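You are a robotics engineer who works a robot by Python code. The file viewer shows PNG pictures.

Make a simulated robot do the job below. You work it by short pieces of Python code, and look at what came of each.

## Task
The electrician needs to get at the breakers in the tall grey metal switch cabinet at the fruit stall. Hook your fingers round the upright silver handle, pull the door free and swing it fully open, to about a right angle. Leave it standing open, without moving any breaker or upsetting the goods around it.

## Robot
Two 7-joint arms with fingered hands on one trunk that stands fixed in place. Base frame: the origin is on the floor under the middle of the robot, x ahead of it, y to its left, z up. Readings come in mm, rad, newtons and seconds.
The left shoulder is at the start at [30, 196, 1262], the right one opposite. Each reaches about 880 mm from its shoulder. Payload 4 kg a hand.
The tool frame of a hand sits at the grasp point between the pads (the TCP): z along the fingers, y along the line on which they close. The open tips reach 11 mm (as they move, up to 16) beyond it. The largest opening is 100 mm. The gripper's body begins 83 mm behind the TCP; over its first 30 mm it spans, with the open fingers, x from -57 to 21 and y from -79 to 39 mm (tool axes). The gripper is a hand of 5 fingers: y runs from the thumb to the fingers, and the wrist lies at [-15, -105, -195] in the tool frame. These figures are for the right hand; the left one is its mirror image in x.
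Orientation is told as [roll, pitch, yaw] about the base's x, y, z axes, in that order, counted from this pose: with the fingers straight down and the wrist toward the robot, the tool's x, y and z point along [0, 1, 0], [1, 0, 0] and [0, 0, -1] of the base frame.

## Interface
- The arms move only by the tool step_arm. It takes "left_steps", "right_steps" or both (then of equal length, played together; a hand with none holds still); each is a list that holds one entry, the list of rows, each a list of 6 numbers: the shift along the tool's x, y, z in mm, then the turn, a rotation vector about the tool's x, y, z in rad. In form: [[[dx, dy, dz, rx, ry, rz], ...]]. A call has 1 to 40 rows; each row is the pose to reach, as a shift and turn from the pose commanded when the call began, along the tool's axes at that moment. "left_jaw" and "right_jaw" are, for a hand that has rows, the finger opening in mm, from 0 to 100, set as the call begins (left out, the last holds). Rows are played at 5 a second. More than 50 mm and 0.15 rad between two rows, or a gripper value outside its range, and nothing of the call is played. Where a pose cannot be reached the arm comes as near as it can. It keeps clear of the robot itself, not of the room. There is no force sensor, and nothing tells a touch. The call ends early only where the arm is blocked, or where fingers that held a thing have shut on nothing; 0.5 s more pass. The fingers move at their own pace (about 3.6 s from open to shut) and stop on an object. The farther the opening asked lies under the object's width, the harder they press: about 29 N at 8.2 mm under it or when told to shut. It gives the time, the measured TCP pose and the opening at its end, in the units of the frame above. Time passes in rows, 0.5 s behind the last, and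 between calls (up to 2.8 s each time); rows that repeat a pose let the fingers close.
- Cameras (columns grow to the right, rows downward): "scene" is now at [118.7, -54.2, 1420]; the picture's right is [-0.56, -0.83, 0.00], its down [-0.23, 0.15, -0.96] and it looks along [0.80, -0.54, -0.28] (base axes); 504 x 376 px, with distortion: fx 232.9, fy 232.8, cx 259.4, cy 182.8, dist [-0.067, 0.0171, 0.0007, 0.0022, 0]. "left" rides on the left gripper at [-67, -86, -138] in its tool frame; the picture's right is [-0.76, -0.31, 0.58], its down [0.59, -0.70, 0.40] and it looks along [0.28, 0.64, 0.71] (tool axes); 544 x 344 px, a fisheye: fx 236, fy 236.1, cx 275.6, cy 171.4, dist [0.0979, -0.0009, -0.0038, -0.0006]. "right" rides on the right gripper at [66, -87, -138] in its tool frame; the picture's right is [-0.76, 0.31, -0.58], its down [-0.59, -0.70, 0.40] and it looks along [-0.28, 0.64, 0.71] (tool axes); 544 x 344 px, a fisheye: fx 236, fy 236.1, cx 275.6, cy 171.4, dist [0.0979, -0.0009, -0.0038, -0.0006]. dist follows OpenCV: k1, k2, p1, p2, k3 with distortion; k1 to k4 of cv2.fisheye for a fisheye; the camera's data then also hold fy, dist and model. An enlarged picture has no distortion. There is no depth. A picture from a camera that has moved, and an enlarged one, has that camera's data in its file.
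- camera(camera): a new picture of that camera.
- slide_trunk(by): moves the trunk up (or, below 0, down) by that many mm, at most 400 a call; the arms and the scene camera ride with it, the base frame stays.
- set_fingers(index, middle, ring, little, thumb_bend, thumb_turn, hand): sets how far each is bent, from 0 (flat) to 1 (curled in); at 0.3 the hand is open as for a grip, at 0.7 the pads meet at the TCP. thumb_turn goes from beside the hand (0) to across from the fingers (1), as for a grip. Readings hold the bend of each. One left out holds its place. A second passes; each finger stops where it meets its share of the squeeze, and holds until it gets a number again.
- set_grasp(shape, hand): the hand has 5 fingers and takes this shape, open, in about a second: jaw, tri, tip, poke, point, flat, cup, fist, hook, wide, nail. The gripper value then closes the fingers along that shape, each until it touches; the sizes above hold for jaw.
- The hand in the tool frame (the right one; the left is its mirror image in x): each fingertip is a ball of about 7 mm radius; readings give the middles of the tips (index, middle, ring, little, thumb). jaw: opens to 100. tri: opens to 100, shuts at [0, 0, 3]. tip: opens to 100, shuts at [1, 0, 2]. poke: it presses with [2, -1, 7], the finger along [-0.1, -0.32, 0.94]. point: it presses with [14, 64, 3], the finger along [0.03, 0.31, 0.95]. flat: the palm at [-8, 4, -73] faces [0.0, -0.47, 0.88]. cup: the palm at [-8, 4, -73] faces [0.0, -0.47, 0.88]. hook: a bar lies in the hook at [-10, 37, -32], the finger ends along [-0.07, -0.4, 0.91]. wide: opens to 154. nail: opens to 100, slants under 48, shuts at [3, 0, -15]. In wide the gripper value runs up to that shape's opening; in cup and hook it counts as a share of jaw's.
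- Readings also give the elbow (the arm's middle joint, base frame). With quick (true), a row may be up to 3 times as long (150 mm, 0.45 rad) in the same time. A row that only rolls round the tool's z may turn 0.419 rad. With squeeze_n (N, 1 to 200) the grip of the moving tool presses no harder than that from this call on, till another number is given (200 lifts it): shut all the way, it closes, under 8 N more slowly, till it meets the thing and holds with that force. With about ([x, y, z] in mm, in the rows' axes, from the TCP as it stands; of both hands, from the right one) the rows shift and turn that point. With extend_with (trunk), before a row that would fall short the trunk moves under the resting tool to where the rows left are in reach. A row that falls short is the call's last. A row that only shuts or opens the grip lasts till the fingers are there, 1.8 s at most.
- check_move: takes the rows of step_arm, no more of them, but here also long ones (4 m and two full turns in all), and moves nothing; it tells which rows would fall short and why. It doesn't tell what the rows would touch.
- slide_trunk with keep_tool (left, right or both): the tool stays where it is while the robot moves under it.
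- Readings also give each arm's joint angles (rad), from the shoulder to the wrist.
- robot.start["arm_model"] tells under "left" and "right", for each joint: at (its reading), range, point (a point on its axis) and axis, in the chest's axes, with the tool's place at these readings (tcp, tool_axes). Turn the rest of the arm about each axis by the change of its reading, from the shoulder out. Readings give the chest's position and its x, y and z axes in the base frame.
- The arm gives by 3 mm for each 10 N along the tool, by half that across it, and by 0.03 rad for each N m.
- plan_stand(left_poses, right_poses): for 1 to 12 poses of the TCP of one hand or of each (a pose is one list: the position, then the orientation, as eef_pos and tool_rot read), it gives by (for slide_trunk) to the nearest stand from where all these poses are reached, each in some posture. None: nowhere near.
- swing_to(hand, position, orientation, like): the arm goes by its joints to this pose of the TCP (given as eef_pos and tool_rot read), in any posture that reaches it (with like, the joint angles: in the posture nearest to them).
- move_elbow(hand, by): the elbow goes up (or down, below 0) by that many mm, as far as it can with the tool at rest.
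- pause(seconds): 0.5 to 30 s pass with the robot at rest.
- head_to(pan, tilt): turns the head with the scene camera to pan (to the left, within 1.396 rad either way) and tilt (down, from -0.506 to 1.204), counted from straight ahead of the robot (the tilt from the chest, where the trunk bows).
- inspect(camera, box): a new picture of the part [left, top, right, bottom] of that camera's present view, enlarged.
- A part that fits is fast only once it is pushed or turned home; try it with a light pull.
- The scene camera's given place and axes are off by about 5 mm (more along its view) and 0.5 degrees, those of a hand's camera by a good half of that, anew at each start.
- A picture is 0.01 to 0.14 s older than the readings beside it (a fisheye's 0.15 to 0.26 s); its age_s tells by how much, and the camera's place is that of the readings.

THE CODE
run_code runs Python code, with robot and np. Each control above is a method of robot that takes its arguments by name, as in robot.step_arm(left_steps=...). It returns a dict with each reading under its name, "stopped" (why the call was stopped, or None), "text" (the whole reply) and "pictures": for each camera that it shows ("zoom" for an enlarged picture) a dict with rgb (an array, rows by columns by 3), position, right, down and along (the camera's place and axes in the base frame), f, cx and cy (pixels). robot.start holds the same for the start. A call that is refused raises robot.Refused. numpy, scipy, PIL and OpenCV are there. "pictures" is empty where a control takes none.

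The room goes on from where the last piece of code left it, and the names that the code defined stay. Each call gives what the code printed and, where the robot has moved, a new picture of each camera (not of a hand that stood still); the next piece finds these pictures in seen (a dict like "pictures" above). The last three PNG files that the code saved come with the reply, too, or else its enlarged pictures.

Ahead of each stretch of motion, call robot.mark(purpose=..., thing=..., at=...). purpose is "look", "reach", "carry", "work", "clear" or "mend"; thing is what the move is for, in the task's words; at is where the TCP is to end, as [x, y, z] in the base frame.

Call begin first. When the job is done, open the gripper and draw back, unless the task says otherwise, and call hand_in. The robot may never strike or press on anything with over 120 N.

Request:
begin()

```text
The code runs in /workdir/runs/start0.
clock: 0.0
left_eef_pos: [517.3, -12.3, 1319.5]
left_tool_rot: [0.0, 0.0, 0.0]
left_gripper_width: 99.8
left_shape: jaw
left_bend: [0.3, 0.3, 0.3, 0.3, 0.3, 0.98]
left_fingertips: [[-6.3, 55.0, -0.3], [11.4, 56.9, 3.5], [28.1, 58.5, 0.8], [43.3, 52.8, -21.1], [0.0, -57.9, 2.8]]
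left_joint angles: [1.813, 0.284, -1.065, 1.63, 1.145, -1.937, 1.157]
left_elbow: [356.0, 268.7, 1345.7]
right_eef_pos: [389.4, -508.2, 1321.7]
right_tool_rot: [0.001, 0.002, -0.002]
right_gripper_width: 99.7
right_shape: jaw
right_bend: [0.3, 0.3, 0.3, 0.3, 0.3, 0.98]
right_fingertips: [[6.2, 55.0, 0.6], [-10.9, 57.3, 4.0], [-28.1, 56.6, -0.8], [-43.3, 53.4, -20.7], [1.0, -57.9, 3.1]]
right_joint angles: [0.276, 1.642, 0.485, 1.677, 1.644, -1.644, 0.14]
right_elbow: [46.3, -537.8, 1305.5]
trunk travel left (down, up): [-459.0, 287.0]
chest position: [10.3, -0.9, 1262.1]
chest axes: [[0.9994, -0.0005, -0.0333], [0.0005, 1.0, 0.0002], [0.0333, -0.0002, 0.9994]]
head pan, tilt: [-0.59, 0.278]
at 0 s; pictures: scene, right, left
```

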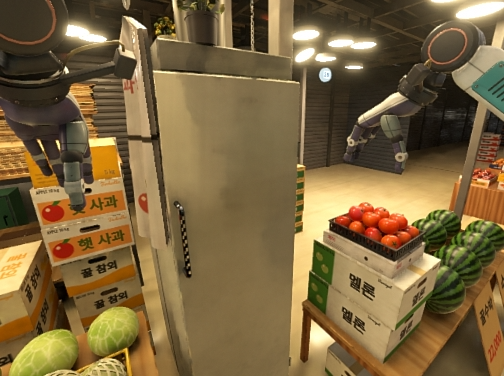

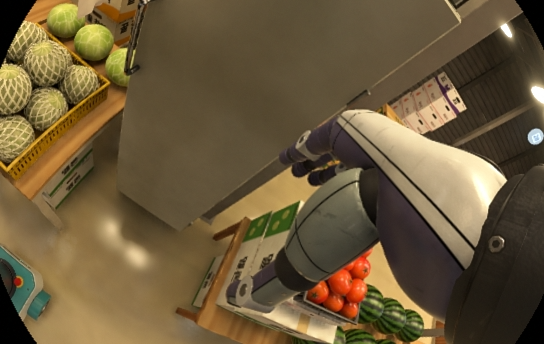

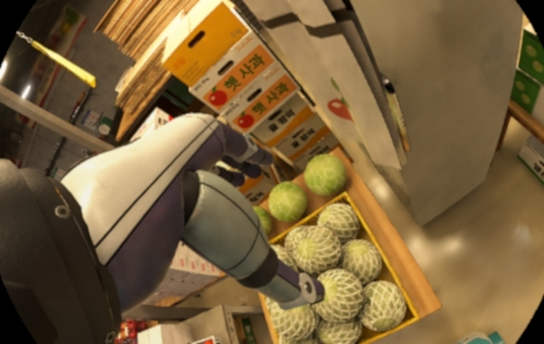

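```python
import json
from PIL import Image
S=robot.start
for k,v in S.items():
    if k not in('pictures','text'): print(k, v)
for c,p in S['pictures'].items():
    print(c,{k:(v if k!='rgb' else v.shape) for k,v in p.items()})
for c,p in S['pictures'].items():
    im=Image.fromarray(p['rgb']); im.resize((im.width*3,im.height*3),Image.LANCZOS).save(f'{c}0.png')
```

```text
stopped None
clock 0.0
left_eef_pos [517.3, -12.3, 1319.5]
left_tool_rot [0.0, 0.0, 0.0]
left_gripper_width 99.8
left_shape jaw
left_bend [0.3, 0.3, 0.3, 0.3, 0.3, 0.98]
left_fingertips [[-6.3, 55.0, -0.3], [11.4, 56.9, 3.5], [28.1, 58.5, 0.8], [43.3, 52.8, -21.1], [0.0, -57.9, 2.8]]
left_joint angles [1.813, 0.284, -1.065, 1.63, 1.145, -1.937, 1.157]
left_elbow [356.0, 268.7, 1345.7]
right_eef_pos [389.4, -508.2, 1321.7]
right_tool_rot [0.001, 0.002, -0.002]
right_gripper_width 99.7
right_shape jaw
right_bend [0.3, 0.3, 0.3, 0.3, 0.3, 0.98]
right_fingertips [[6.2, 55.0, 0.6], [-10.9, 57.3, 4.0], [-28.1, 56.6, -0.8], [-43.3, 53.4, -20.7], [1.0, -57.9, 3.1]]
right_joint angles [0.276, 1.642, 0.485, 1.677, 1.644, -1.644, 0.14]
right_elbow [46.3, -537.8, 1305.5]
trunk travel left (down, up) [-459.0, 287.0]
chest position [10.3, -0.9, 1262.1]
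chest axes [[0.9994, -0.0005, -0.0333], [0.0005, 1.0, 0.0002], [0.0333, -0.0002, 0.9994]]
head pan, tilt [-0.59, 0.278]
arm_model {'left': {'at': [1.81252, 0.28501, -1.06535, 1.63084, 1.14563, -1.93714, 1.15733], 'range': [[-1.15192, 2.96706], [-0.40143, 2.56563], [-2.56563, 2.56563], [0.03491, 2.51327], [-2.86234, 2.86234], [-2.00713, 2.00713], [-3.00197, 3.00197]], 'point': [[19.5, 125.4, 0.3], [19.5, 196.4, 0.2], [115.4, 225.3, 23.9], [343.0, 267.4, 95.3], [378.3, 187.7, 155.4], [392.6, 3.5, 266.3], [427.2, 3.5, 223.5]], 'axis': [[0.0, -1.0, 0.0002], [-0.2398, 0.0002, 0.9708], [-0.9316, -0.2812, -0.2301], [0.342, -0.4648, -0.8167], [-0.0666, 0.8549, -0.5145], [-0.7128, -0.4016, -0.575], [-0.628, 0.0005, 0.7782]], 'slides': [False, False, False, False, False, False, False], 'tcp': [504.2, -11.5, 74.9], 'tool_axes': [[0.0005, 1.0, -0.0002], [0.9994, -0.0004, 0.0332], [0.0332, -0.0002, -0.9994]]}, 'right': {'at': [0.27506, 1.64166, 0.48503, 1.67744, 1.6441, -1.6448, 0.14032], 'range': [[-1.15192, 2.96706], [-0.40143, 2.56563], [-2.56563, 2.56563], [0.03491, 2.51327], [-2.86234, 2.86234], [-2.00713, 2.00713], [-3.00197, 3.00197]], 'point': [[19.5, -125.0, 0.3], [19.5, -196.0, 0.3], [17.5, -298.7, 7.3], [34.9, -537.3, 44.7], [110.0, -553.3, 117.6], [265.6, -523.3, 263.5], [300.2, -523.3, 220.7]], 'axis': [[0.0, -1.0, 0.0002], [-0.9623, 0.0, -0.272], [-0.0193, -0.9975, 0.0684], [-0.6888, 0.0628, 0.7223], [0.7227, 0.1392, 0.677], [0.1083, -0.9902, 0.088], [0.6273, -0.0006, -0.7787]], 'slides': [False, False, False, False, False, False, False], 'tcp': [377.1, -508.4, 72.0], 'tool_axes': [[0.0006, 1.0, -0.0003], [0.9995, -0.0006, 0.0324], [0.0324, -0.0003, -0.9995]]}}
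scene {'position': array([ 118.7,  -54.2, 1420. ]), 'right': array([-5.568e-01, -8.307e-01,  1.000e-04]), 'down': array([-0.2286,  0.1531, -0.9614]), 'along': array([ 0.7986, -0.5353, -0.2751]), 'f': 232.9, 'cx': 259.4, 'cy': 182.8, 'fy': 232.8, 'dist': array([-0.067 ,  0.0171,  0.0007,  0.0022,  0.    ]), 'model': 'radial', 'age_s': 0.043, 'rgb': (376, 504, 3)}
right {'position': array([ 304. , -442.4, 1458.3]), 'right': array([ 0.306 , -0.7581,  0.5759]), 'down': array([-0.704 , -0.5874, -0.3991]), 'along': array([ 0.6408, -0.2833, -0.7135]), 'f': 236.0, 'cx': 275.6, 'cy': 171.4, 'fy': 236.1, 'dist': array([ 0.0979, -0.0009, -0.0038, -0.0006]), 'model': 'fisheye', 'age_s': 0.233, 'rgb': (344, 544, 3)}
left {'position': array([ 429.2,  -78.9, 1459.1]), 'right': array([-0.3085, -0.7561, -0.5773]), 'down': array([-0.7027,  0.5901, -0.3975]), 'along': array([ 0.6411,  0.283 , -0.7134]), 'f': 236.0, 'cx': 275.6, 'cy': 171.4, 'fy': 236.1, 'dist': array([ 0.0979, -0.0009, -0.0038, -0.0006]), 'model': 'fisheye', 'age_s': 0.208, 'rgb': (344, 544, 3)}
at 0 s; pictures: scene0.png, right0.png, left0.png
```

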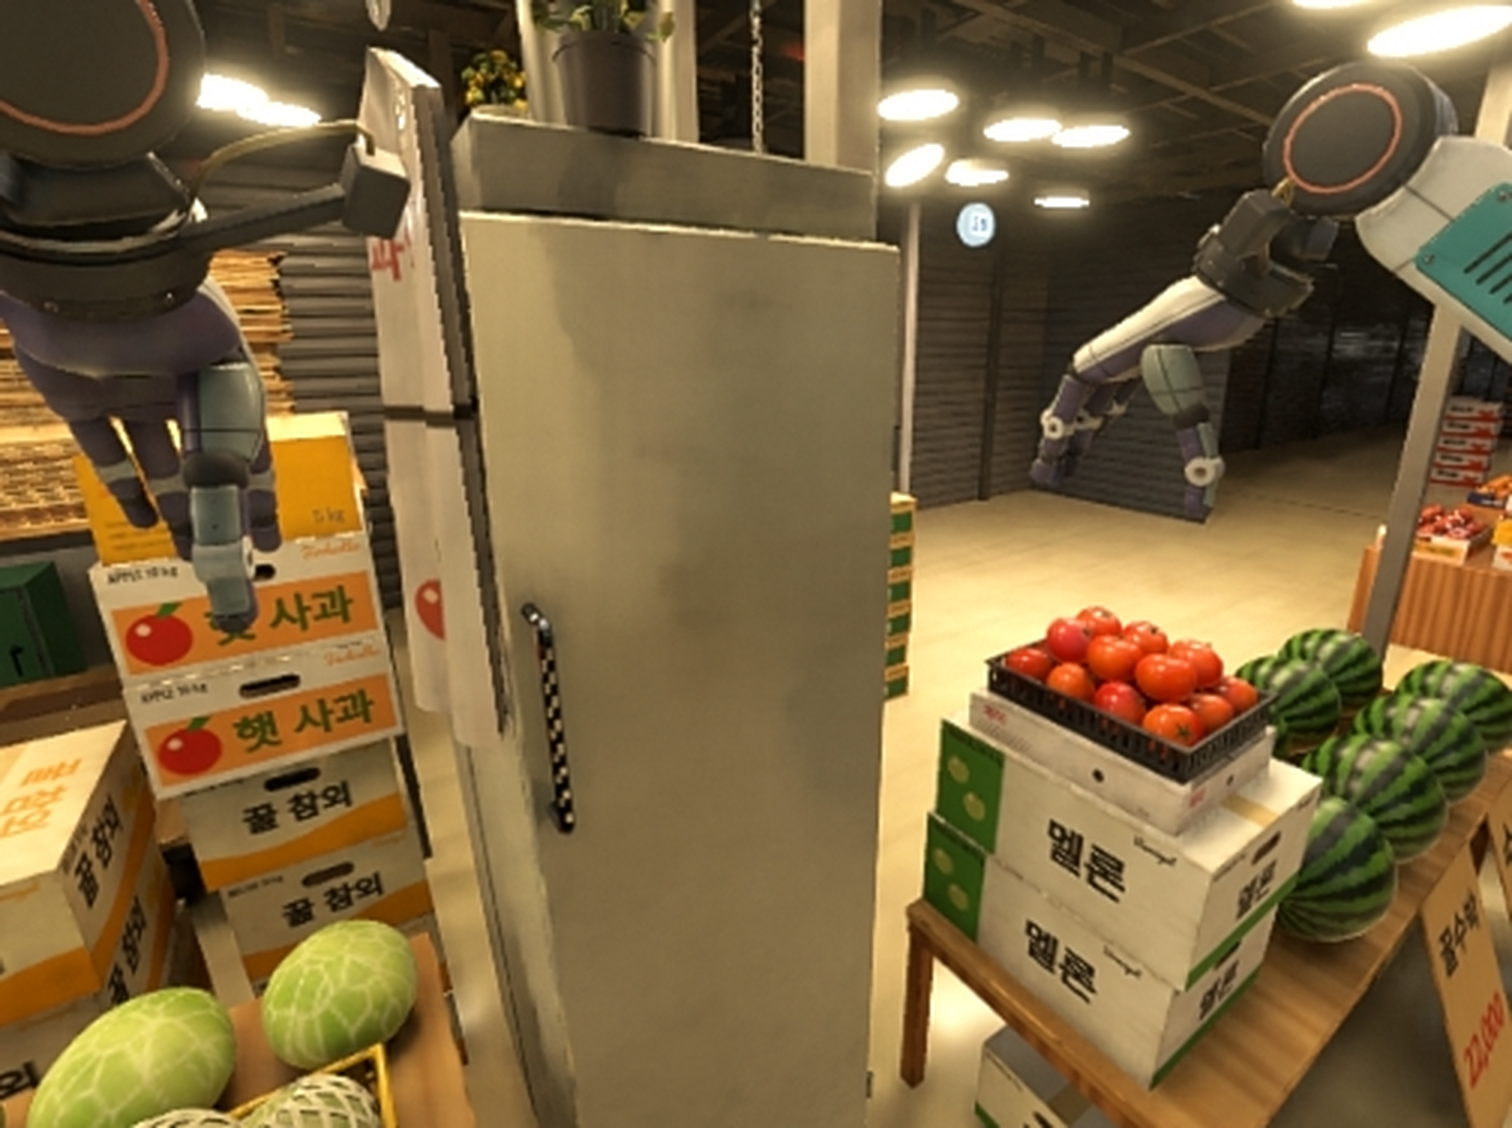

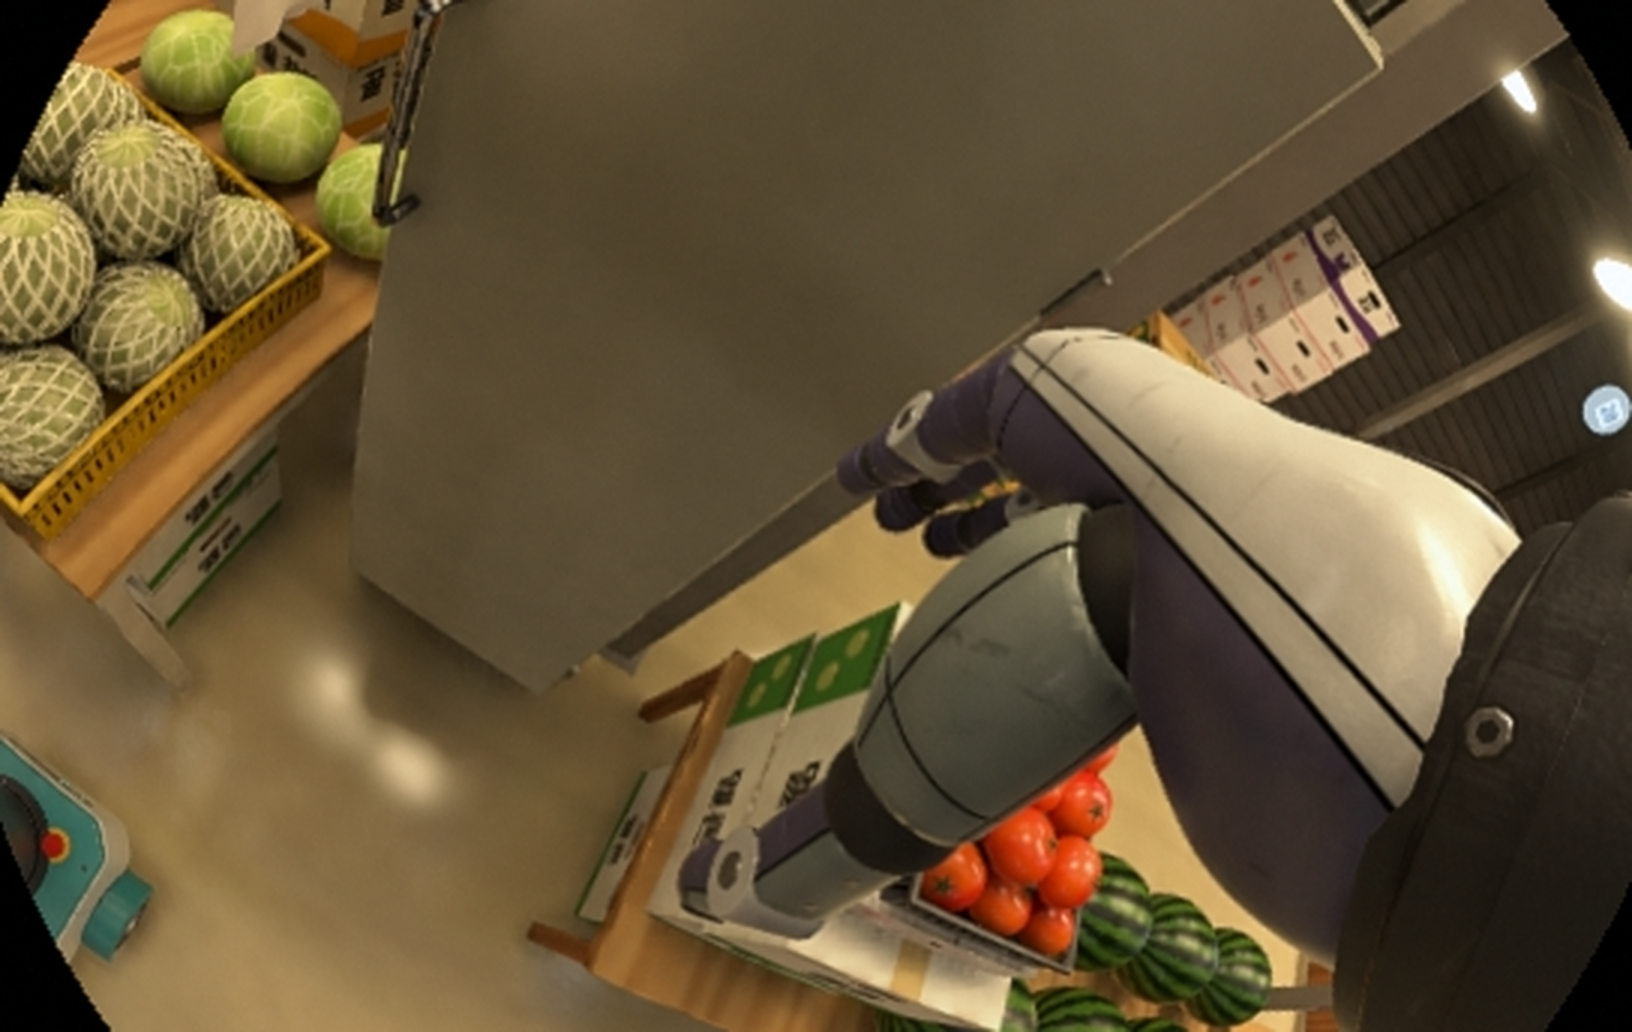

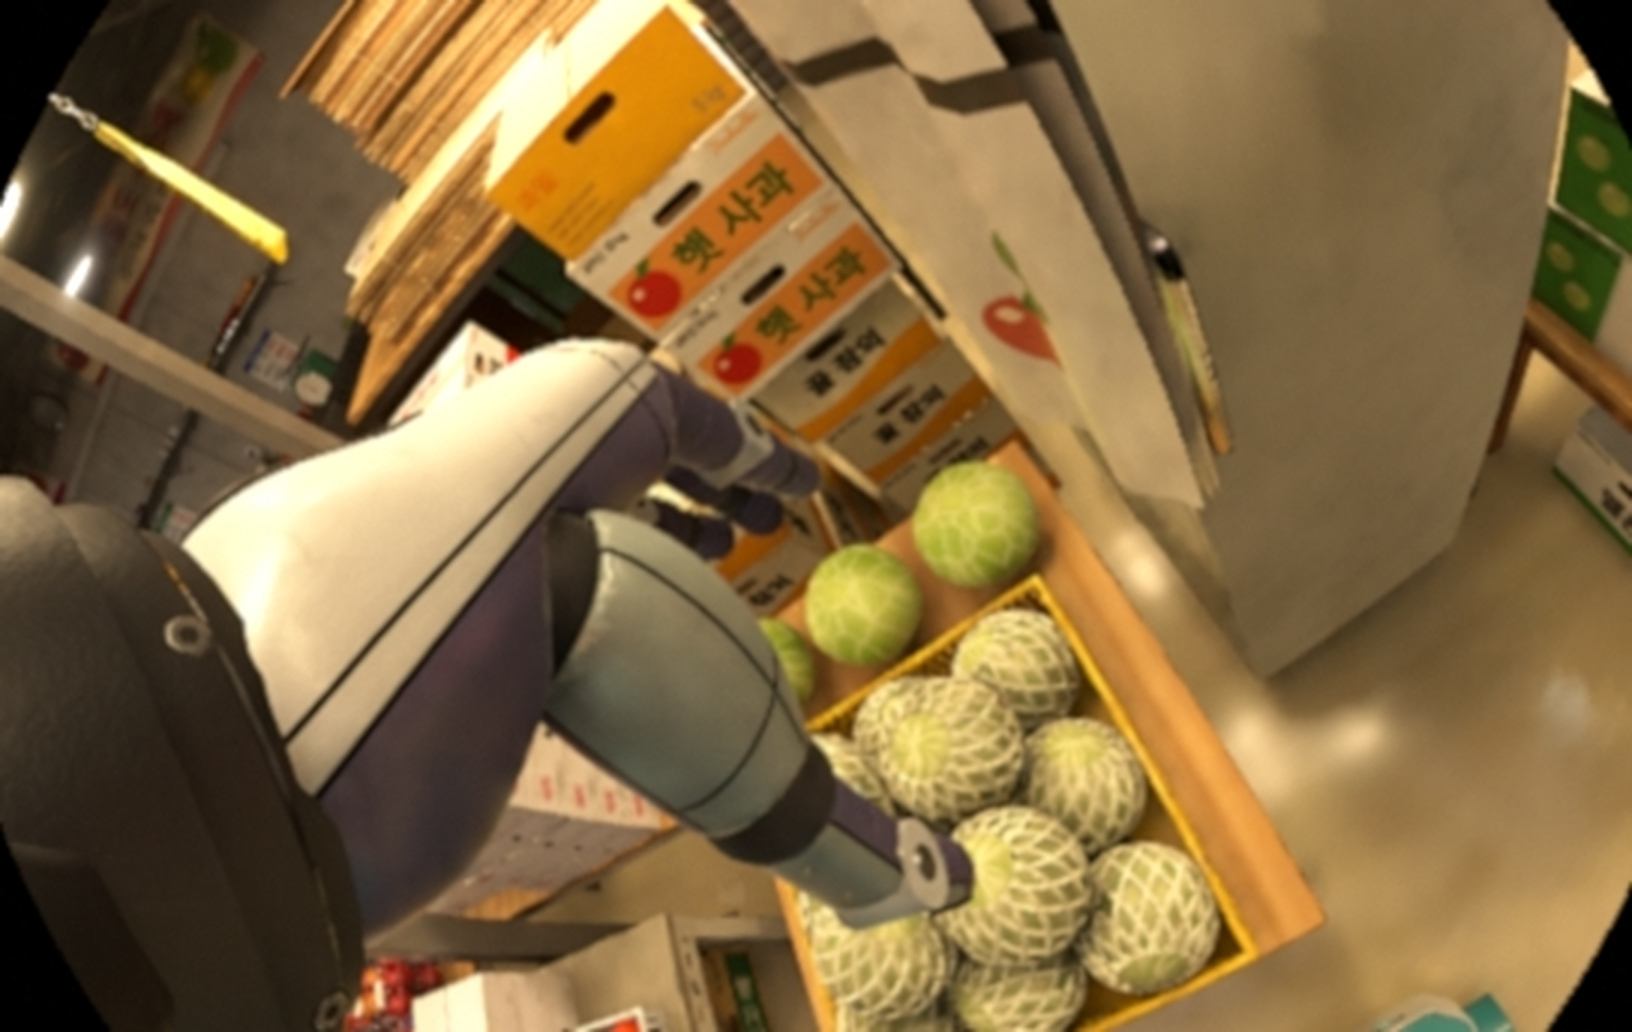

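```python
import cv2
Z={}
def zoom(cam,box,name):
    r=robot.inspect(camera=cam,box=box)
    p=r['pictures']['zoom']; Z[name]=p
    print(name,{k:(v if k!='rgb' else v.shape) for k,v in p.items()})
    Image.fromarray(p['rgb']).save(name+'.png')
    return p
zoom('scene',[140,190,230,290],'zs')
zoom('right',[90,0,180,90],'zr')
zoom('left',[350,65,445,160],'zl')
```

```text
zs {'position': array([ 118.7,  -54.2, 1420. ]), 'right': array([-5.568e-01, -8.307e-01,  1.000e-04]), 'down': array([-0.2286,  0.1531, -0.9614]), 'along': array([ 0.7986, -0.5353, -0.2751]), 'f': 847.5, 'cx': 530.2, 'cy': -26.3, 'age_s': 0.043, 'rgb': (376, 504, 3)}
zr {'position': array([ 304. , -442.4, 1458.3]), 'right': array([ 0.306 , -0.7581,  0.5759]), 'down': array([-0.704 , -0.5874, -0.3991]), 'along': array([ 0.6408, -0.2833, -0.7135]), 'f': 816.3, 'cx': 898.4, 'cy': 837.5, 'age_s': 0.233, 'rgb': (544, 544, 3)}
zl {'position': array([ 429.2,  -78.9, 1459.1]), 'right': array([-0.3085, -0.7561, -0.5773]), 'down': array([-0.7027,  0.5901, -0.3975]), 'along': array([ 0.6411,  0.283 , -0.7134]), 'f': 995.2, 'cx': -321.8, 'cy': 568.2, 'age_s': 0.208, 'rgb': (544, 544, 3)}
at 0 s; pictures: zs.png, zr.png, zl.png
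```

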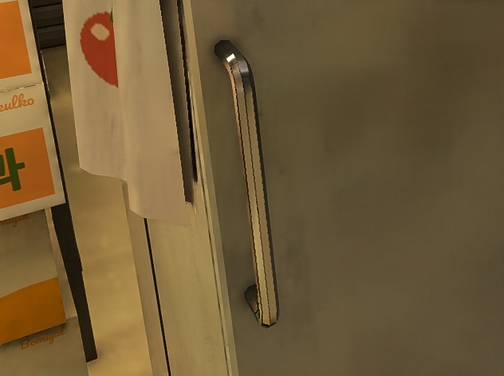

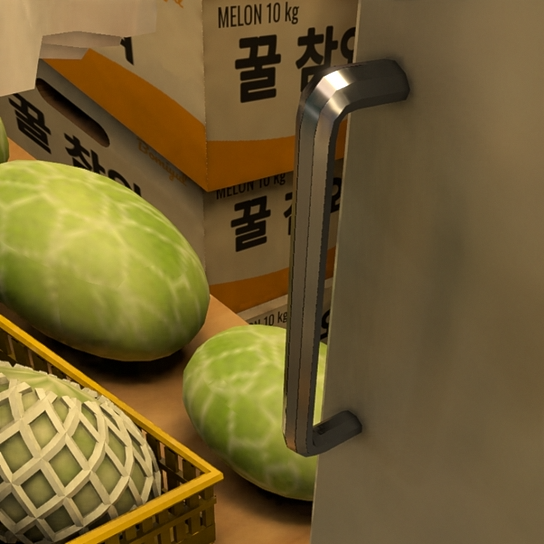

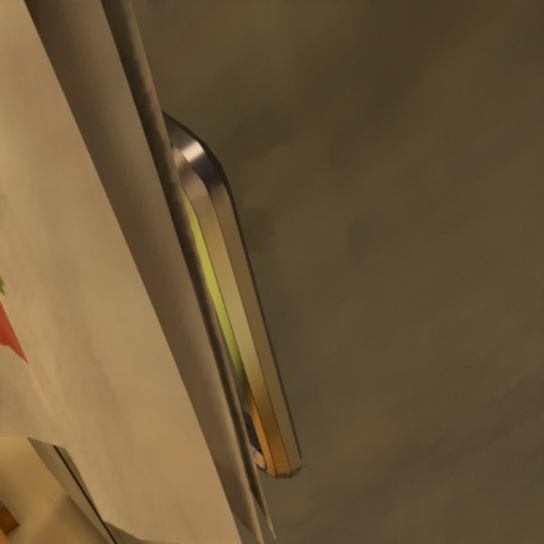

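```python
def ray(p,u,v):
    f=p['f']; fy=p.get('fy',f)
    K=np.array([[f,0,p['cx']],[0,fy,p['cy']],[0,0,1.]])
    pt=np.array([[[u,v]]],float)
    m=p.get('model')
    if m=='fisheye':
        xd,yd=(u-p['cx'])/f,(v-p['cy'])/fy
        td=np.hypot(xd,yd); k=p['dist']; t=td
        for _ in range(30):
            g=t*(1+k[0]*t**2+k[1]*t**4+k[2]*t**6+k[3]*t**8)-td
            t-=g/(1+3*k[0]*t**2+5*k[1]*t**4+7*k[2]*t**6+9*k[3]*t**8)
        c=np.array([np.sin(t)*xd/td,np.sin(t)*yd/td,np.cos(t)])
    elif m=='radial':
        x,y=cv2.undistortPoints(pt,K,np.array(p['dist']))[0,0]; c=np.array([x,y,1])
    else: c=np.array([(u-p['cx'])/f,(v-p['cy'])/fy,1])
    d=c[0]*np.array(p['right'])+c[1]*np.array(p['down'])+c[2]*np.array(p['along'])
    return np.array(p['position'],float), d/np.linalg.norm(d)
def proj(p,P):
    P=np.atleast_2d(np.array(P,float))-p['position']
    c=np.stack([P@p['right'],P@p['down'],P@p['along']],1)
    f=p['f']; fy=p.get('fy',f); m=p.get('model')
    if m=='fisheye':
        r=np.hypot(c[:,0],c[:,1]); t=np.arctan2(r,c[:,2]); k=p['dist']
        td=t*(1+k[0]*t**2+k[1]*t**4+k[2]*t**6+k[3]*t**8)
        x=c[:,0]/r*td; y=c[:,1]/r*td
    else:
        x=c[:,0]/c[:,2]; y=c[:,1]/c[:,2]
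        if m=='radial':
            k1,k2,p1,p2,k3=p['dist']; r2=x*x+y*y; g=1+k1*r2+k2*r2**2+k3*r2**3
            x,y=x*g+2*p1*x*y+p2*(r2+2*x*x), y*g+p1*(r2+2*y*y)+2*p2*x*y
    return np.stack([x*f+p['cx'],y*fy+p['cy']],1)
def tri(*rs):
    A=np.zeros((3,3));b=np.zeros(3)
    for o,d in rs:
        M=np.eye(3)-np.outer(d,d);A+=M;b+=M@o
    P=np.linalg.solve(A,b)
    return P.round(1),[round(float(np.linalg.norm(np.cross(P-o,d))),1) for o,d in rs]
def atz(r,z):
    o,d=r; return (o+d*(z-o[2])/d[2]).round(1)
P0=S['pictures']
def r3(c,u,v): return ray(P0[c],(u+.5)/3-.5,(v+.5)/3-.5)
print('top base',tri(ray(Z['zs'],223,49),ray(Z['zr'],400,79)))
print('bot base',tri(ray(Z['zs'],253,294),ray(Z['zr'],353,422)))
print('top bend',tri(ray(Z['zs'],238,66),ray(Z['zr'],325,97),ray(Z['zl'],200,168)))
print('bot bend',tri(ray(Z['zs'],268,318),ray(Z['zr'],300,443),ray(Z['zl'],283,465)))
print('door TR',tri(r3('scene',897,247),r3('right',1381,66)))
print('door BL',tri(r3('left',1268,678),r3('right',352,567)))
print('door BR',tri(r3('left',1452,543),r3('right',537,693)))
zoom('scene',[270,50,330,110],'a1')
zoom('right',[400,0,490,70],'a2')
zoom('right',[330,70,390,130],'a3')
```

```text
top base (array([ 698.7, -184. , 1208.7]), [2.0, 2.0])
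bot base (array([ 695.2, -185.1, 1012.6]), [3.6, 3.6])
top bend (array([ 655.1, -183.2, 1207.9]), [1.0, 1.2, 2.0])
bot bend (array([ 656.7, -183.4, 1015.5]), [3.9, 2.5, 1.6])
door TR (array([ 694.7, -587.1, 1520.1]), [5.3, 5.3])
door BL (array([ 693.1, -176.4,  153.2]), [0.2, 0.2])
door BR (array([ 695.6, -576.4,  139.9]), [3.8, 3.8])
a1 {'position': array([ 118.7,  -54.2, 1420. ]), 'right': array([-5.568e-01, -8.307e-01,  1.000e-04]), 'down': array([-0.2286,  0.1531, -0.9614]), 'along': array([ 0.7986, -0.5353, -0.2751]), 'f': 1389.7, 'cx': 4.7, 'cy': 813.9, 'age_s': 0.043, 'rgb': (376, 504, 3)}
a2 {'position': array([ 304. , -442.4, 1458.3]), 'right': array([ 0.306 , -0.7581,  0.5759]), 'down': array([-0.704 , -0.5874, -0.3991]), 'along': array([ 0.6408, -0.2833, -0.7135]), 'f': 691.9, 'cx': -410.7, 'cy': 820.3, 'age_s': 0.233, 'rgb': (544, 544, 3)}
a3 {'position': array([ 304. , -442.4, 1458.3]), 'right': array([ 0.306 , -0.7581,  0.5759]), 'down': array([-0.704 , -0.5874, -0.3991]), 'along': array([ 0.6408, -0.2833, -0.7135]), 'f': 1788.7, 'cx': -420.5, 'cy': 858.8, 'age_s': 0.233, 'rgb': (544, 544, 3)}
at 0 s; pictures: a1.png, a2.png, a3.png
```

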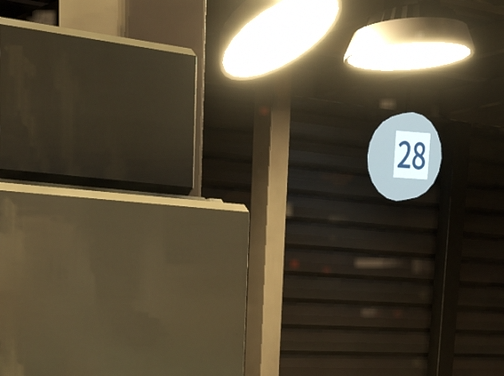

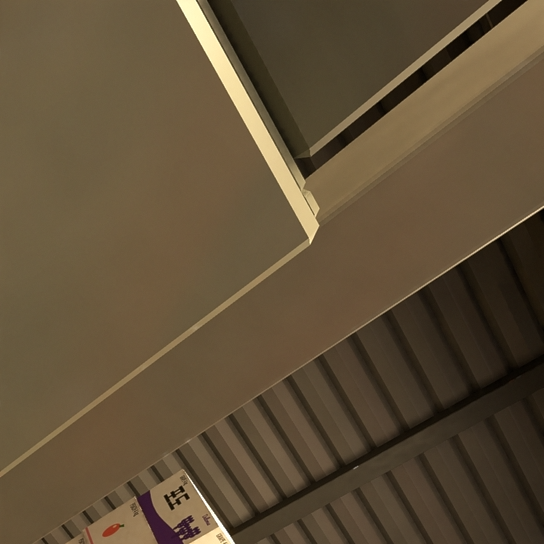

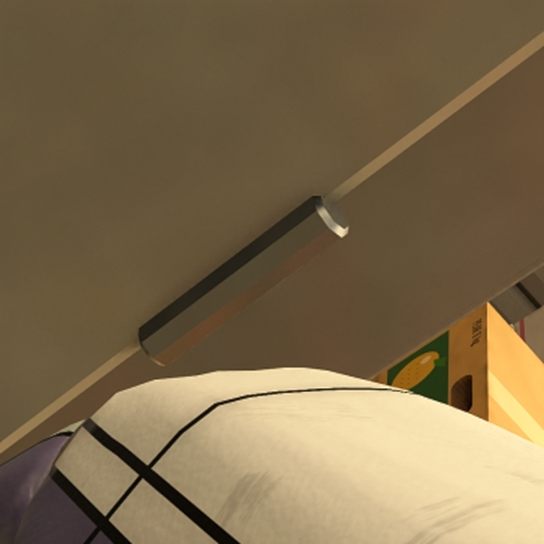

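```python
o,d=ray(Z['a3'],332,216); print('hinge top on x=692',o+d*(692-o[0])/d[0])
H1=o+d*(692-o[0])/d[0]
o,d=ray(Z['a3'],152,348); print('hinge bot on x=692',o+d*(692-o[0])/d[0])
print(proj(P0['scene'],H1))
zoom('scene',[270,115,330,175],'b1')
zoom('scene',[295,190,445,300],'b2')
zoom('right',[200,190,400,344],'b3')
```

```text
hinge top on x=692 [ 692.         -590.81797456 1333.91666737]
hinge bot on x=692 [ 692.         -590.28591932 1286.878301  ]
[[297.64320718 143.43204586]]
b1 {'position': array([ 118.7,  -54.2, 1420. ]), 'right': array([-5.568e-01, -8.307e-01,  1.000e-04]), 'down': array([-0.2286,  0.1531, -0.9614]), 'along': array([ 0.7986, -0.5353, -0.2751]), 'f': 1442.6, 'cx': -1.7, 'cy': 424.9, 'age_s': 0.043, 'rgb': (376, 504, 3)}
b2 {'position': array([ 118.7,  -54.2, 1420. ]), 'right': array([-5.568e-01, -8.307e-01,  1.000e-04]), 'down': array([-0.2286,  0.1531, -0.9614]), 'along': array([ 0.7986, -0.5353, -0.2751]), 'f': 742.6, 'cx': -113.7, 'cy': -18.8, 'age_s': 0.043, 'rgb': (376, 504, 3)}
b3 {'position': array([ 304. , -442.4, 1458.3]), 'right': array([ 0.306 , -0.7581,  0.5759]), 'down': array([-0.704 , -0.5874, -0.3991]), 'along': array([ 0.6408, -0.2833, -0.7135]), 'f': 524.7, 'cx': 198.6, 'cy': 11.6, 'age_s': 0.233, 'rgb': (544, 544, 3)}
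at 0 s; pictures: b1.png, b2.png, b3.png
```

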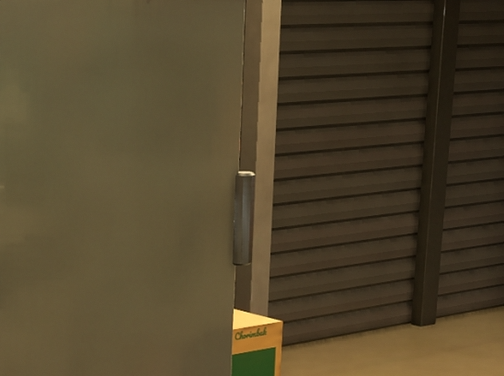

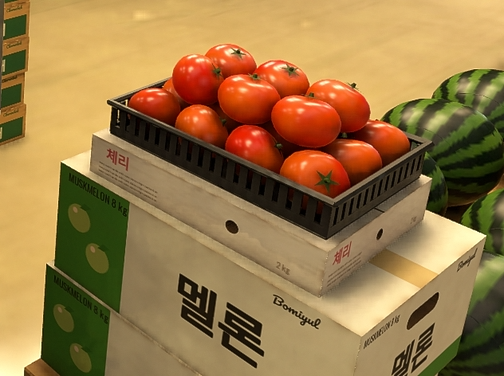

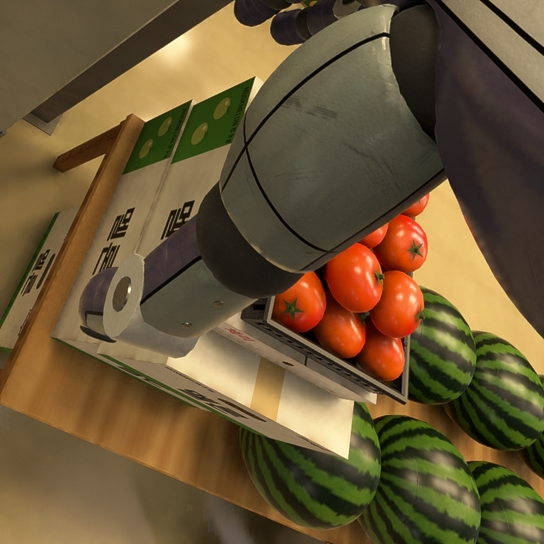

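```python
print('hinge top',tri(ray(Z['a3'],332,216),ray(Z['b1'],246,174)))
print('hinge bot',tri(ray(Z['a3'],154,347),ray(Z['b1'],242,263)))
print('crate near-left',tri(ray(Z['b2'],333,203),ray(Z['b3'],268,320)))
print('crate near-right',tri(ray(Z['b2'],432,142),ray(Z['b3'],406,402)))
print('box near-right',tri(ray(Z['b2'],486,235),ray(Z['b3'],348,459)))
print('box far-left',tri(ray(Z['b2'],61,162),ray(Z['b3'],255,77)))
print('tomato calyx',tri(ray(Z['b2'],325,180),ray(Z['b3'],290,309)))
print('tomato top',tri(ray(Z['b2'],311,96),ray(Z['b3'],379,277)))
print('base corner z=200..400',[atz(r3('right',128,850),z) for z in (200,300,400)], 'wheel',atz(r3('right',150,890),100))
print('bag tip',tri(r3('scene',500,742),r3('left',1200,507)))
from scipy.spatial.transform import Rotation as Rot
from scipy.optimize import least_squares
AM=S['arm_model']['right']
R0=np.array([[0,1,0],[1,0,0],[0,0,-1.]]).T
def rpy2R(r): return Rot.from_euler('xyz',r).as_matrix()@R0
def R2rpy(R): return Rot.from_matrix(R@R0.T).as_euler('xyz')
def fk(q,chest=S['chest position'],ax=S['chest axes']):
    pts=np.array(AM['point']+[AM['tcp']],float); axs=np.array(AM['axis'],float); T=np.array(AM['tool_axes']).T
    for i in range(7):
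        R=Rot.from_rotvec(axs[i]/np.linalg.norm(axs[i])*(q[i]-AM['at'][i])).as_matrix()
        pts[i+1:]=(pts[i+1:]-pts[i])@R.T+pts[i]; axs[i+1:]=axs[i+1:]@R.T; T=R@T
    C=np.array(ax).T
    return pts@C.T+chest, C@T
print(fk(S['right_joint angles']))
print([m for m in dir(robot) if not m.startswith('_')])
```

```text
hinge top (array([ 678.8, -585.7, 1338.4]), [0.3, 0.3])
hinge bot (array([ 679.7, -586. , 1292.1]), [0.6, 0.6])
crate near-left (array([ 450.7, -864.3,  957.6]), [7.7, 7.7])
crate near-right (array([  444.8, -1088.2,   967.4]), [9.9, 9.9])
box near-right (array([  381.7, -1130.3,   852.3]), [10.7, 10.7])
box far-left (array([ 796.7, -815.8,  861.4]), [5.1, 5.1])
tomato calyx (array([ 468.2, -878.2,  972.9]), [7.2, 7.2])
tomato top (array([ 523.8, -934.5, 1040.9]), [7.5, 7.5])
base corner z=200..400 [array([ 117. , -168.7,  200. ]), array([ 131.9, -190.5,  300. ]), array([ 146.7, -212.2,  400. ])] wheel [  71.2 -209.6  100. ]
bag tip (array([ 563.2, -123.3, 1168.1]), [2.2, 2.2])
(array([[  29.73579   , -125.90981   , 1261.72547   ],
       [  29.70030334, -196.90981001, 1261.71126956],
       [  27.8682312 , -299.60772752, 1268.78535587],
       [  46.33044428, -538.2133111 , 1305.63133161],
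       [ 123.73234383, -554.29465156, 1376.05677636],
       [ 283.992795  , -524.46228435, 1516.84296114],
       [ 317.22333632, -524.48564717, 1472.97434137],
       [ 389.39867647, -509.63810361, 1321.92816125]]), array([[ 1.24368448e-03,  9.99978794e-01,  8.40488270e-04],
       [ 9.99999527e-01, -1.25985713e-03, -3.32553817e-04],
       [-3.33998157e-04,  8.40803499e-04, -9.99979289e-01]]))
['Refused', 'start']
at 0 s; pictures: none, as the robot has not moved
```

```python
robot.mark(purpose='reach',thing='upright silver handle',at=[640,-140,1130])
r=robot.set_grasp(shape='hook',hand='right')
print(r['text'])
last=r
zoom('scene',[330,70,430,180],'h1')
zoom('right',[250,80,420,220],'h2')
```

```text
clock: 1.6
left_eef_pos: [517.2, -12.3, 1319.5]
left_tool_rot: [0.0, 0.0, 0.0]
left_gripper_width: 99.8
left_shape: jaw
left_bend: [0.3, 0.3, 0.3, 0.3, 0.3, 0.98]
left_fingertips: [[-6.3, 55.0, -0.3], [11.4, 56.9, 3.5], [28.1, 58.5, 0.8], [43.3, 52.8, -21.1], [0.0, -57.9, 2.8]]
left_joint angles: [1.813, 0.284, -1.065, 1.63, 1.145, -1.937, 1.157]
left_elbow: [356.0, 268.7, 1345.7]
right_eef_pos: [389.4, -508.2, 1321.7]
right_tool_rot: [0.001, 0.002, -0.002]
right_gripper_width: 39.9
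right_shape: hook
right_bend: [0.46, 0.39, 0.44, 0.54, 0.72, 0.15]
right_fingertips: [[7.3, 43.7, -7.5], [-11.0, 47.9, -1.9], [-28.6, 42.0, -6.5], [-48.6, 33.1, -22.3], [47.2, 48.4, -40.2]]
right_joint angles: [0.276, 1.642, 0.485, 1.677, 1.644, -1.644, 0.14]
right_elbow: [46.3, -537.8, 1305.5]
trunk travel left (down, up): [-459.0, 287.0]
chest position: [10.2, -0.9, 1262.1]
chest axes: [[0.9994, -0.0005, -0.0333], [0.0005, 1.0, 0.0002], [0.0333, -0.0002, 0.9994]]
head pan, tilt: [-0.59, 0.278]
h1 {'position': array([ 118.7,  -54.2, 1420. ]), 'right': array([-5.568e-01, -8.307e-01,  1.000e-04]), 'down': array([-0.2285,  0.1531, -0.9614]), 'along': array([ 0.7986, -0.5353, -0.2751]), 'f': 762.1, 'cx': -154.7, 'cy': 385.6, 'age_s': 0.039, 'rgb': (376, 504, 3)}
h2 {'position': array([ 304. , -442.4, 1458.3]), 'right': array([ 0.3059, -0.7581,  0.5759]), 'down': array([-0.704 , -0.5873, -0.3991]), 'along': array([ 0.6408, -0.2834, -0.7135]), 'f': 668.9, 'cx': 75.3, 'cy': 343.6, 'age_s': 0.229, 'rgb': (544, 544, 3)}
at 2 s; pictures: scene, right, h1.png, h2.png
```

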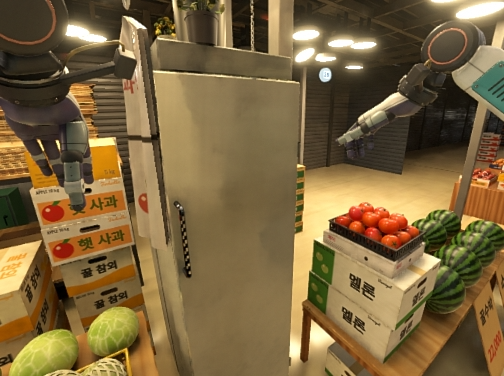

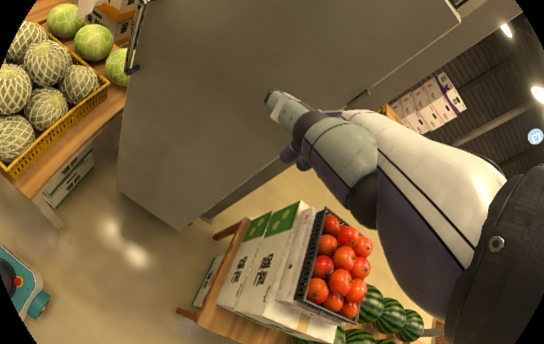

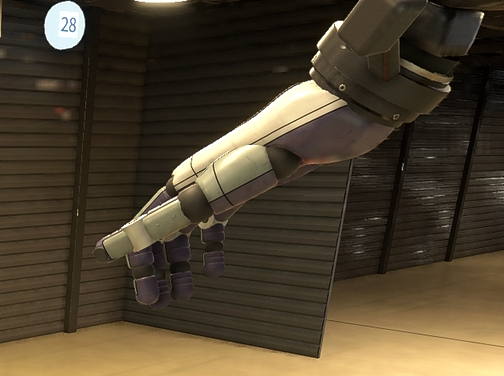

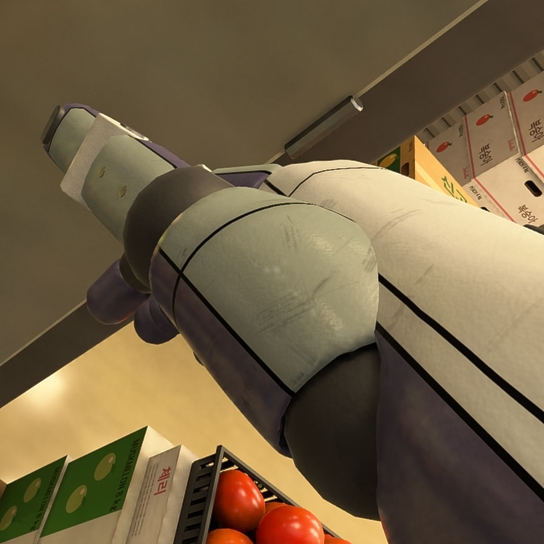

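```python
from PIL import ImageDraw
def pose(r): return np.array(r['right_eef_pos']), rpy2R(r['right_tool_rot'])
p=zoom('scene',[332,115,388,165],'h3')
tp,tR=pose(last)
im=Image.fromarray(p['rgb']).resize((1512,1128),Image.LANCZOS); D=ImageDraw.Draw(im)
def pp(p,P,s=3): return [tuple((x+.5)*s-.5) for x in proj(p,P)]
for y in range(0,81,10):
    l=pp(p,[tp+tR@[-11,y,-90],tp+tR@[-11,y,20]]); D.line(l,fill=(0,255,255)); D.text(l[1],str(y),fill='white')
for z in range(-90,21,10):
    l=pp(p,[tp+tR@[-11,0,z],tp+tR@[-11,80,z]]); D.line(l,fill=(0,255,255)); D.text(l[1],str(z),fill='white')
for t in last['right_fingertips']:
    (u,v),=pp(p,tp+tR@t); D.ellipse([u-5,v-5,u+5,v+5],fill='red')
im.save('h3g.png')
import os; os.remove('h3.png')
al=np.arctan2(.4,.91)
def Rz(a): return Rot.from_euler('z',a).as_matrix()
Rh0=np.array([[0,0,1],[np.cos(al),-np.sin(al),0],[np.sin(al),np.cos(al),0]]).T
HINGE=np.array([690,-588,0.]); BAR=np.array([655,-184,1110.]); bt=np.array([-10,34,-30.])
def handpose(th,yaw,bt=bt):
    B=HINGE+Rz(np.radians(th))@(BAR-HINGE); R=Rz(np.radians(yaw))@Rh0
    return B-R@bt,R
for th,yaw in [(0,0),(0,15),(0,-20),(45,25),(90,30),(90,40),(90,45),(90,50),(90,55),(90,60),(90,70)]:
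    P,R=handpose(th,yaw)
    try:
        r=robot.plan_stand(right_poses=[list(map(float,[*P,*R2rpy(R)]))]); print(th,yaw,P.round(),(P+R@[-15,-105,-195]).round(),r['text'])
    except robot.Refused as e: print(e)
```

```text
h3 {'position': array([ 118.7,  -54.2, 1420. ]), 'right': array([-5.568e-01, -8.307e-01,  1.000e-04]), 'down': array([-0.2285,  0.1531, -0.9614]), 'along': array([ 0.7986, -0.5353, -0.2751]), 'f': 1702.2, 'cx': -494.7, 'cy': 507.2, 'age_s': 0.039, 'rgb': (376, 504, 3)}
0 0 [ 636. -143. 1120.] [ 461. -279. 1105.] by: 0.0
0 15 [ 626. -149. 1120.] [ 493. -326. 1105.] by: 0.0
0 -20 [ 651. -139. 1120.] [ 441. -207. 1105.] by: 0.0
45 25 [ 345. -298. 1120.] [ 244. -495. 1105.] by: 0.0
90 30 [ 249. -597. 1120.] [ 166. -802. 1105.] by: -100.0
90 40 [ 245. -604. 1120.] [ 199. -820. 1105.] by: None
90 45 [ 243. -607. 1120.] [ 216. -827. 1105.] by: None
90 50 [ 242. -611. 1120.] [ 234. -832. 1105.] by: None
90 55 [ 241. -615. 1120.] [ 253. -836. 1105.] by: None
90 60 [ 241. -619. 1120.] [ 272. -838. 1105.] by: None
90 70 [ 241. -627. 1120.] [ 309. -837. 1105.] by: None
at 2 s; pictures: scene, h3g.png
```

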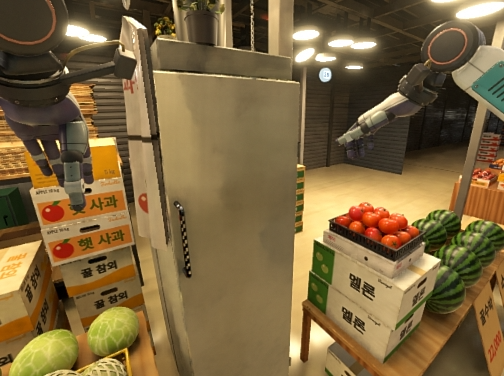

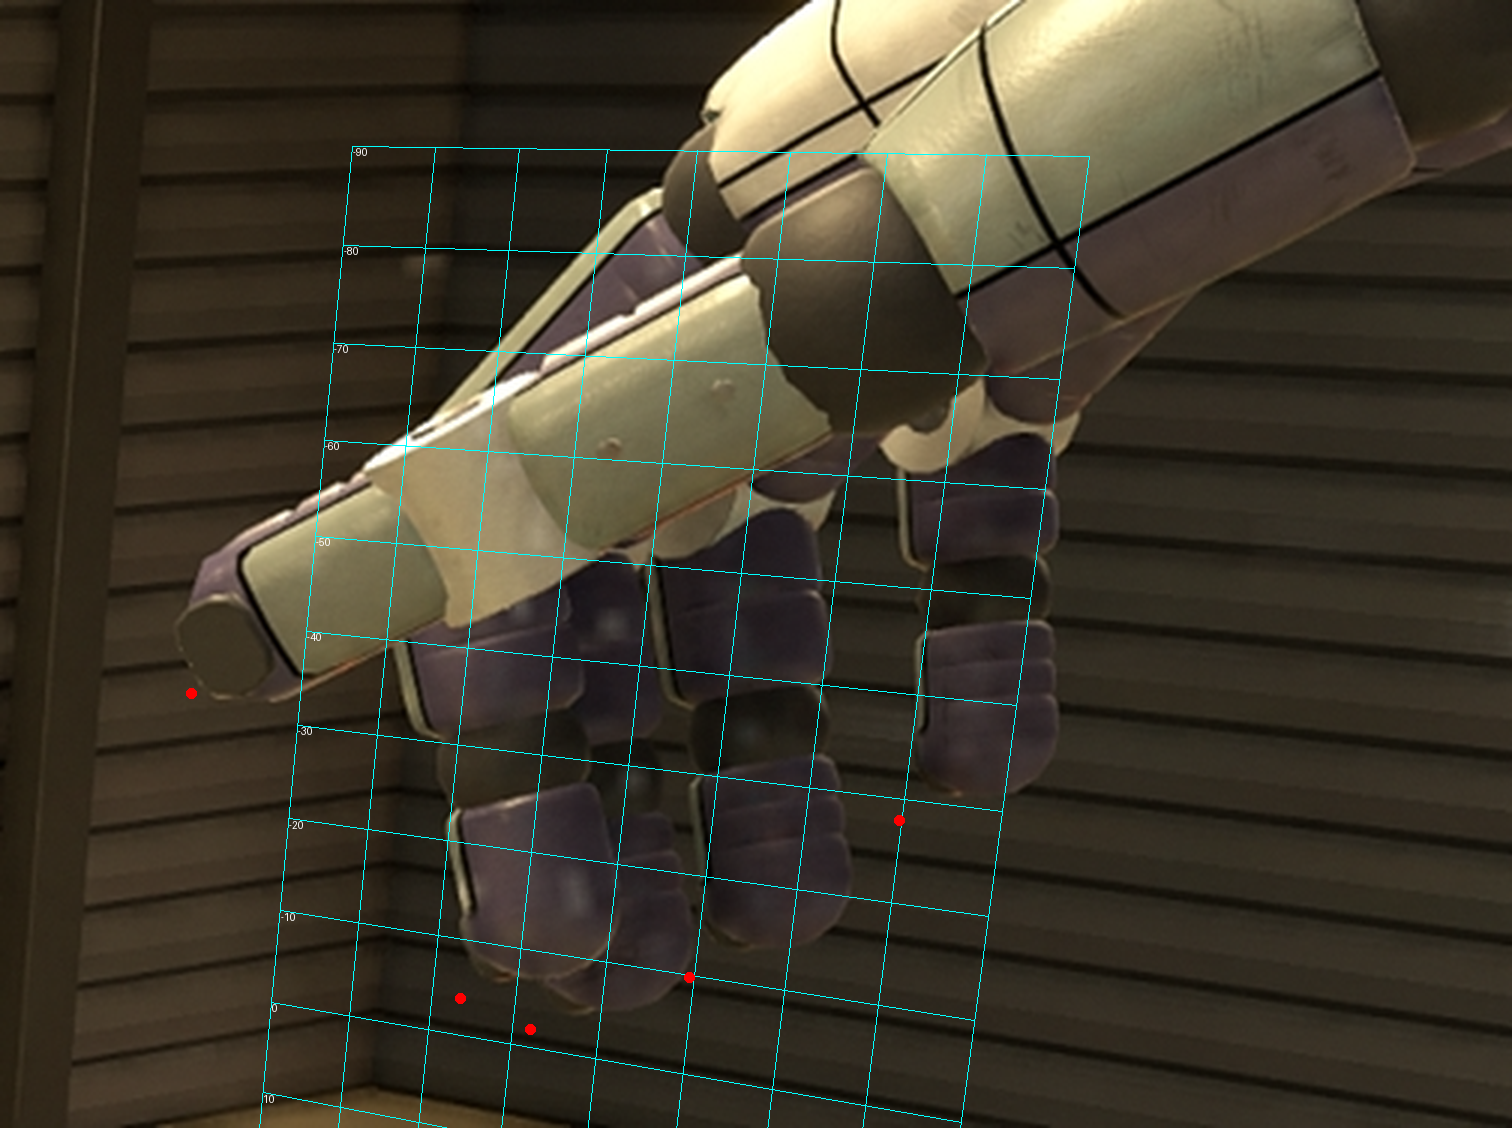

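```python
def zoom(cam,box,name,s=2):
    r=robot.inspect(camera=cam,box=box)
    p=r['pictures']['zoom']; Z[name]=p; p['s']=s
    im=Image.fromarray(p['rgb']); im.resize((im.width*s,im.height*s),Image.LANCZOS).save(name+'.png')
    return p
zoom('scene',[20,140,110,220],'c1')
zoom('scene',[90,225,190,376],'c2')
zoom('right',[20,0,140,110],'c3')
```

```text
at 2 s; pictures: c1.png, c2.png, c3.png
```

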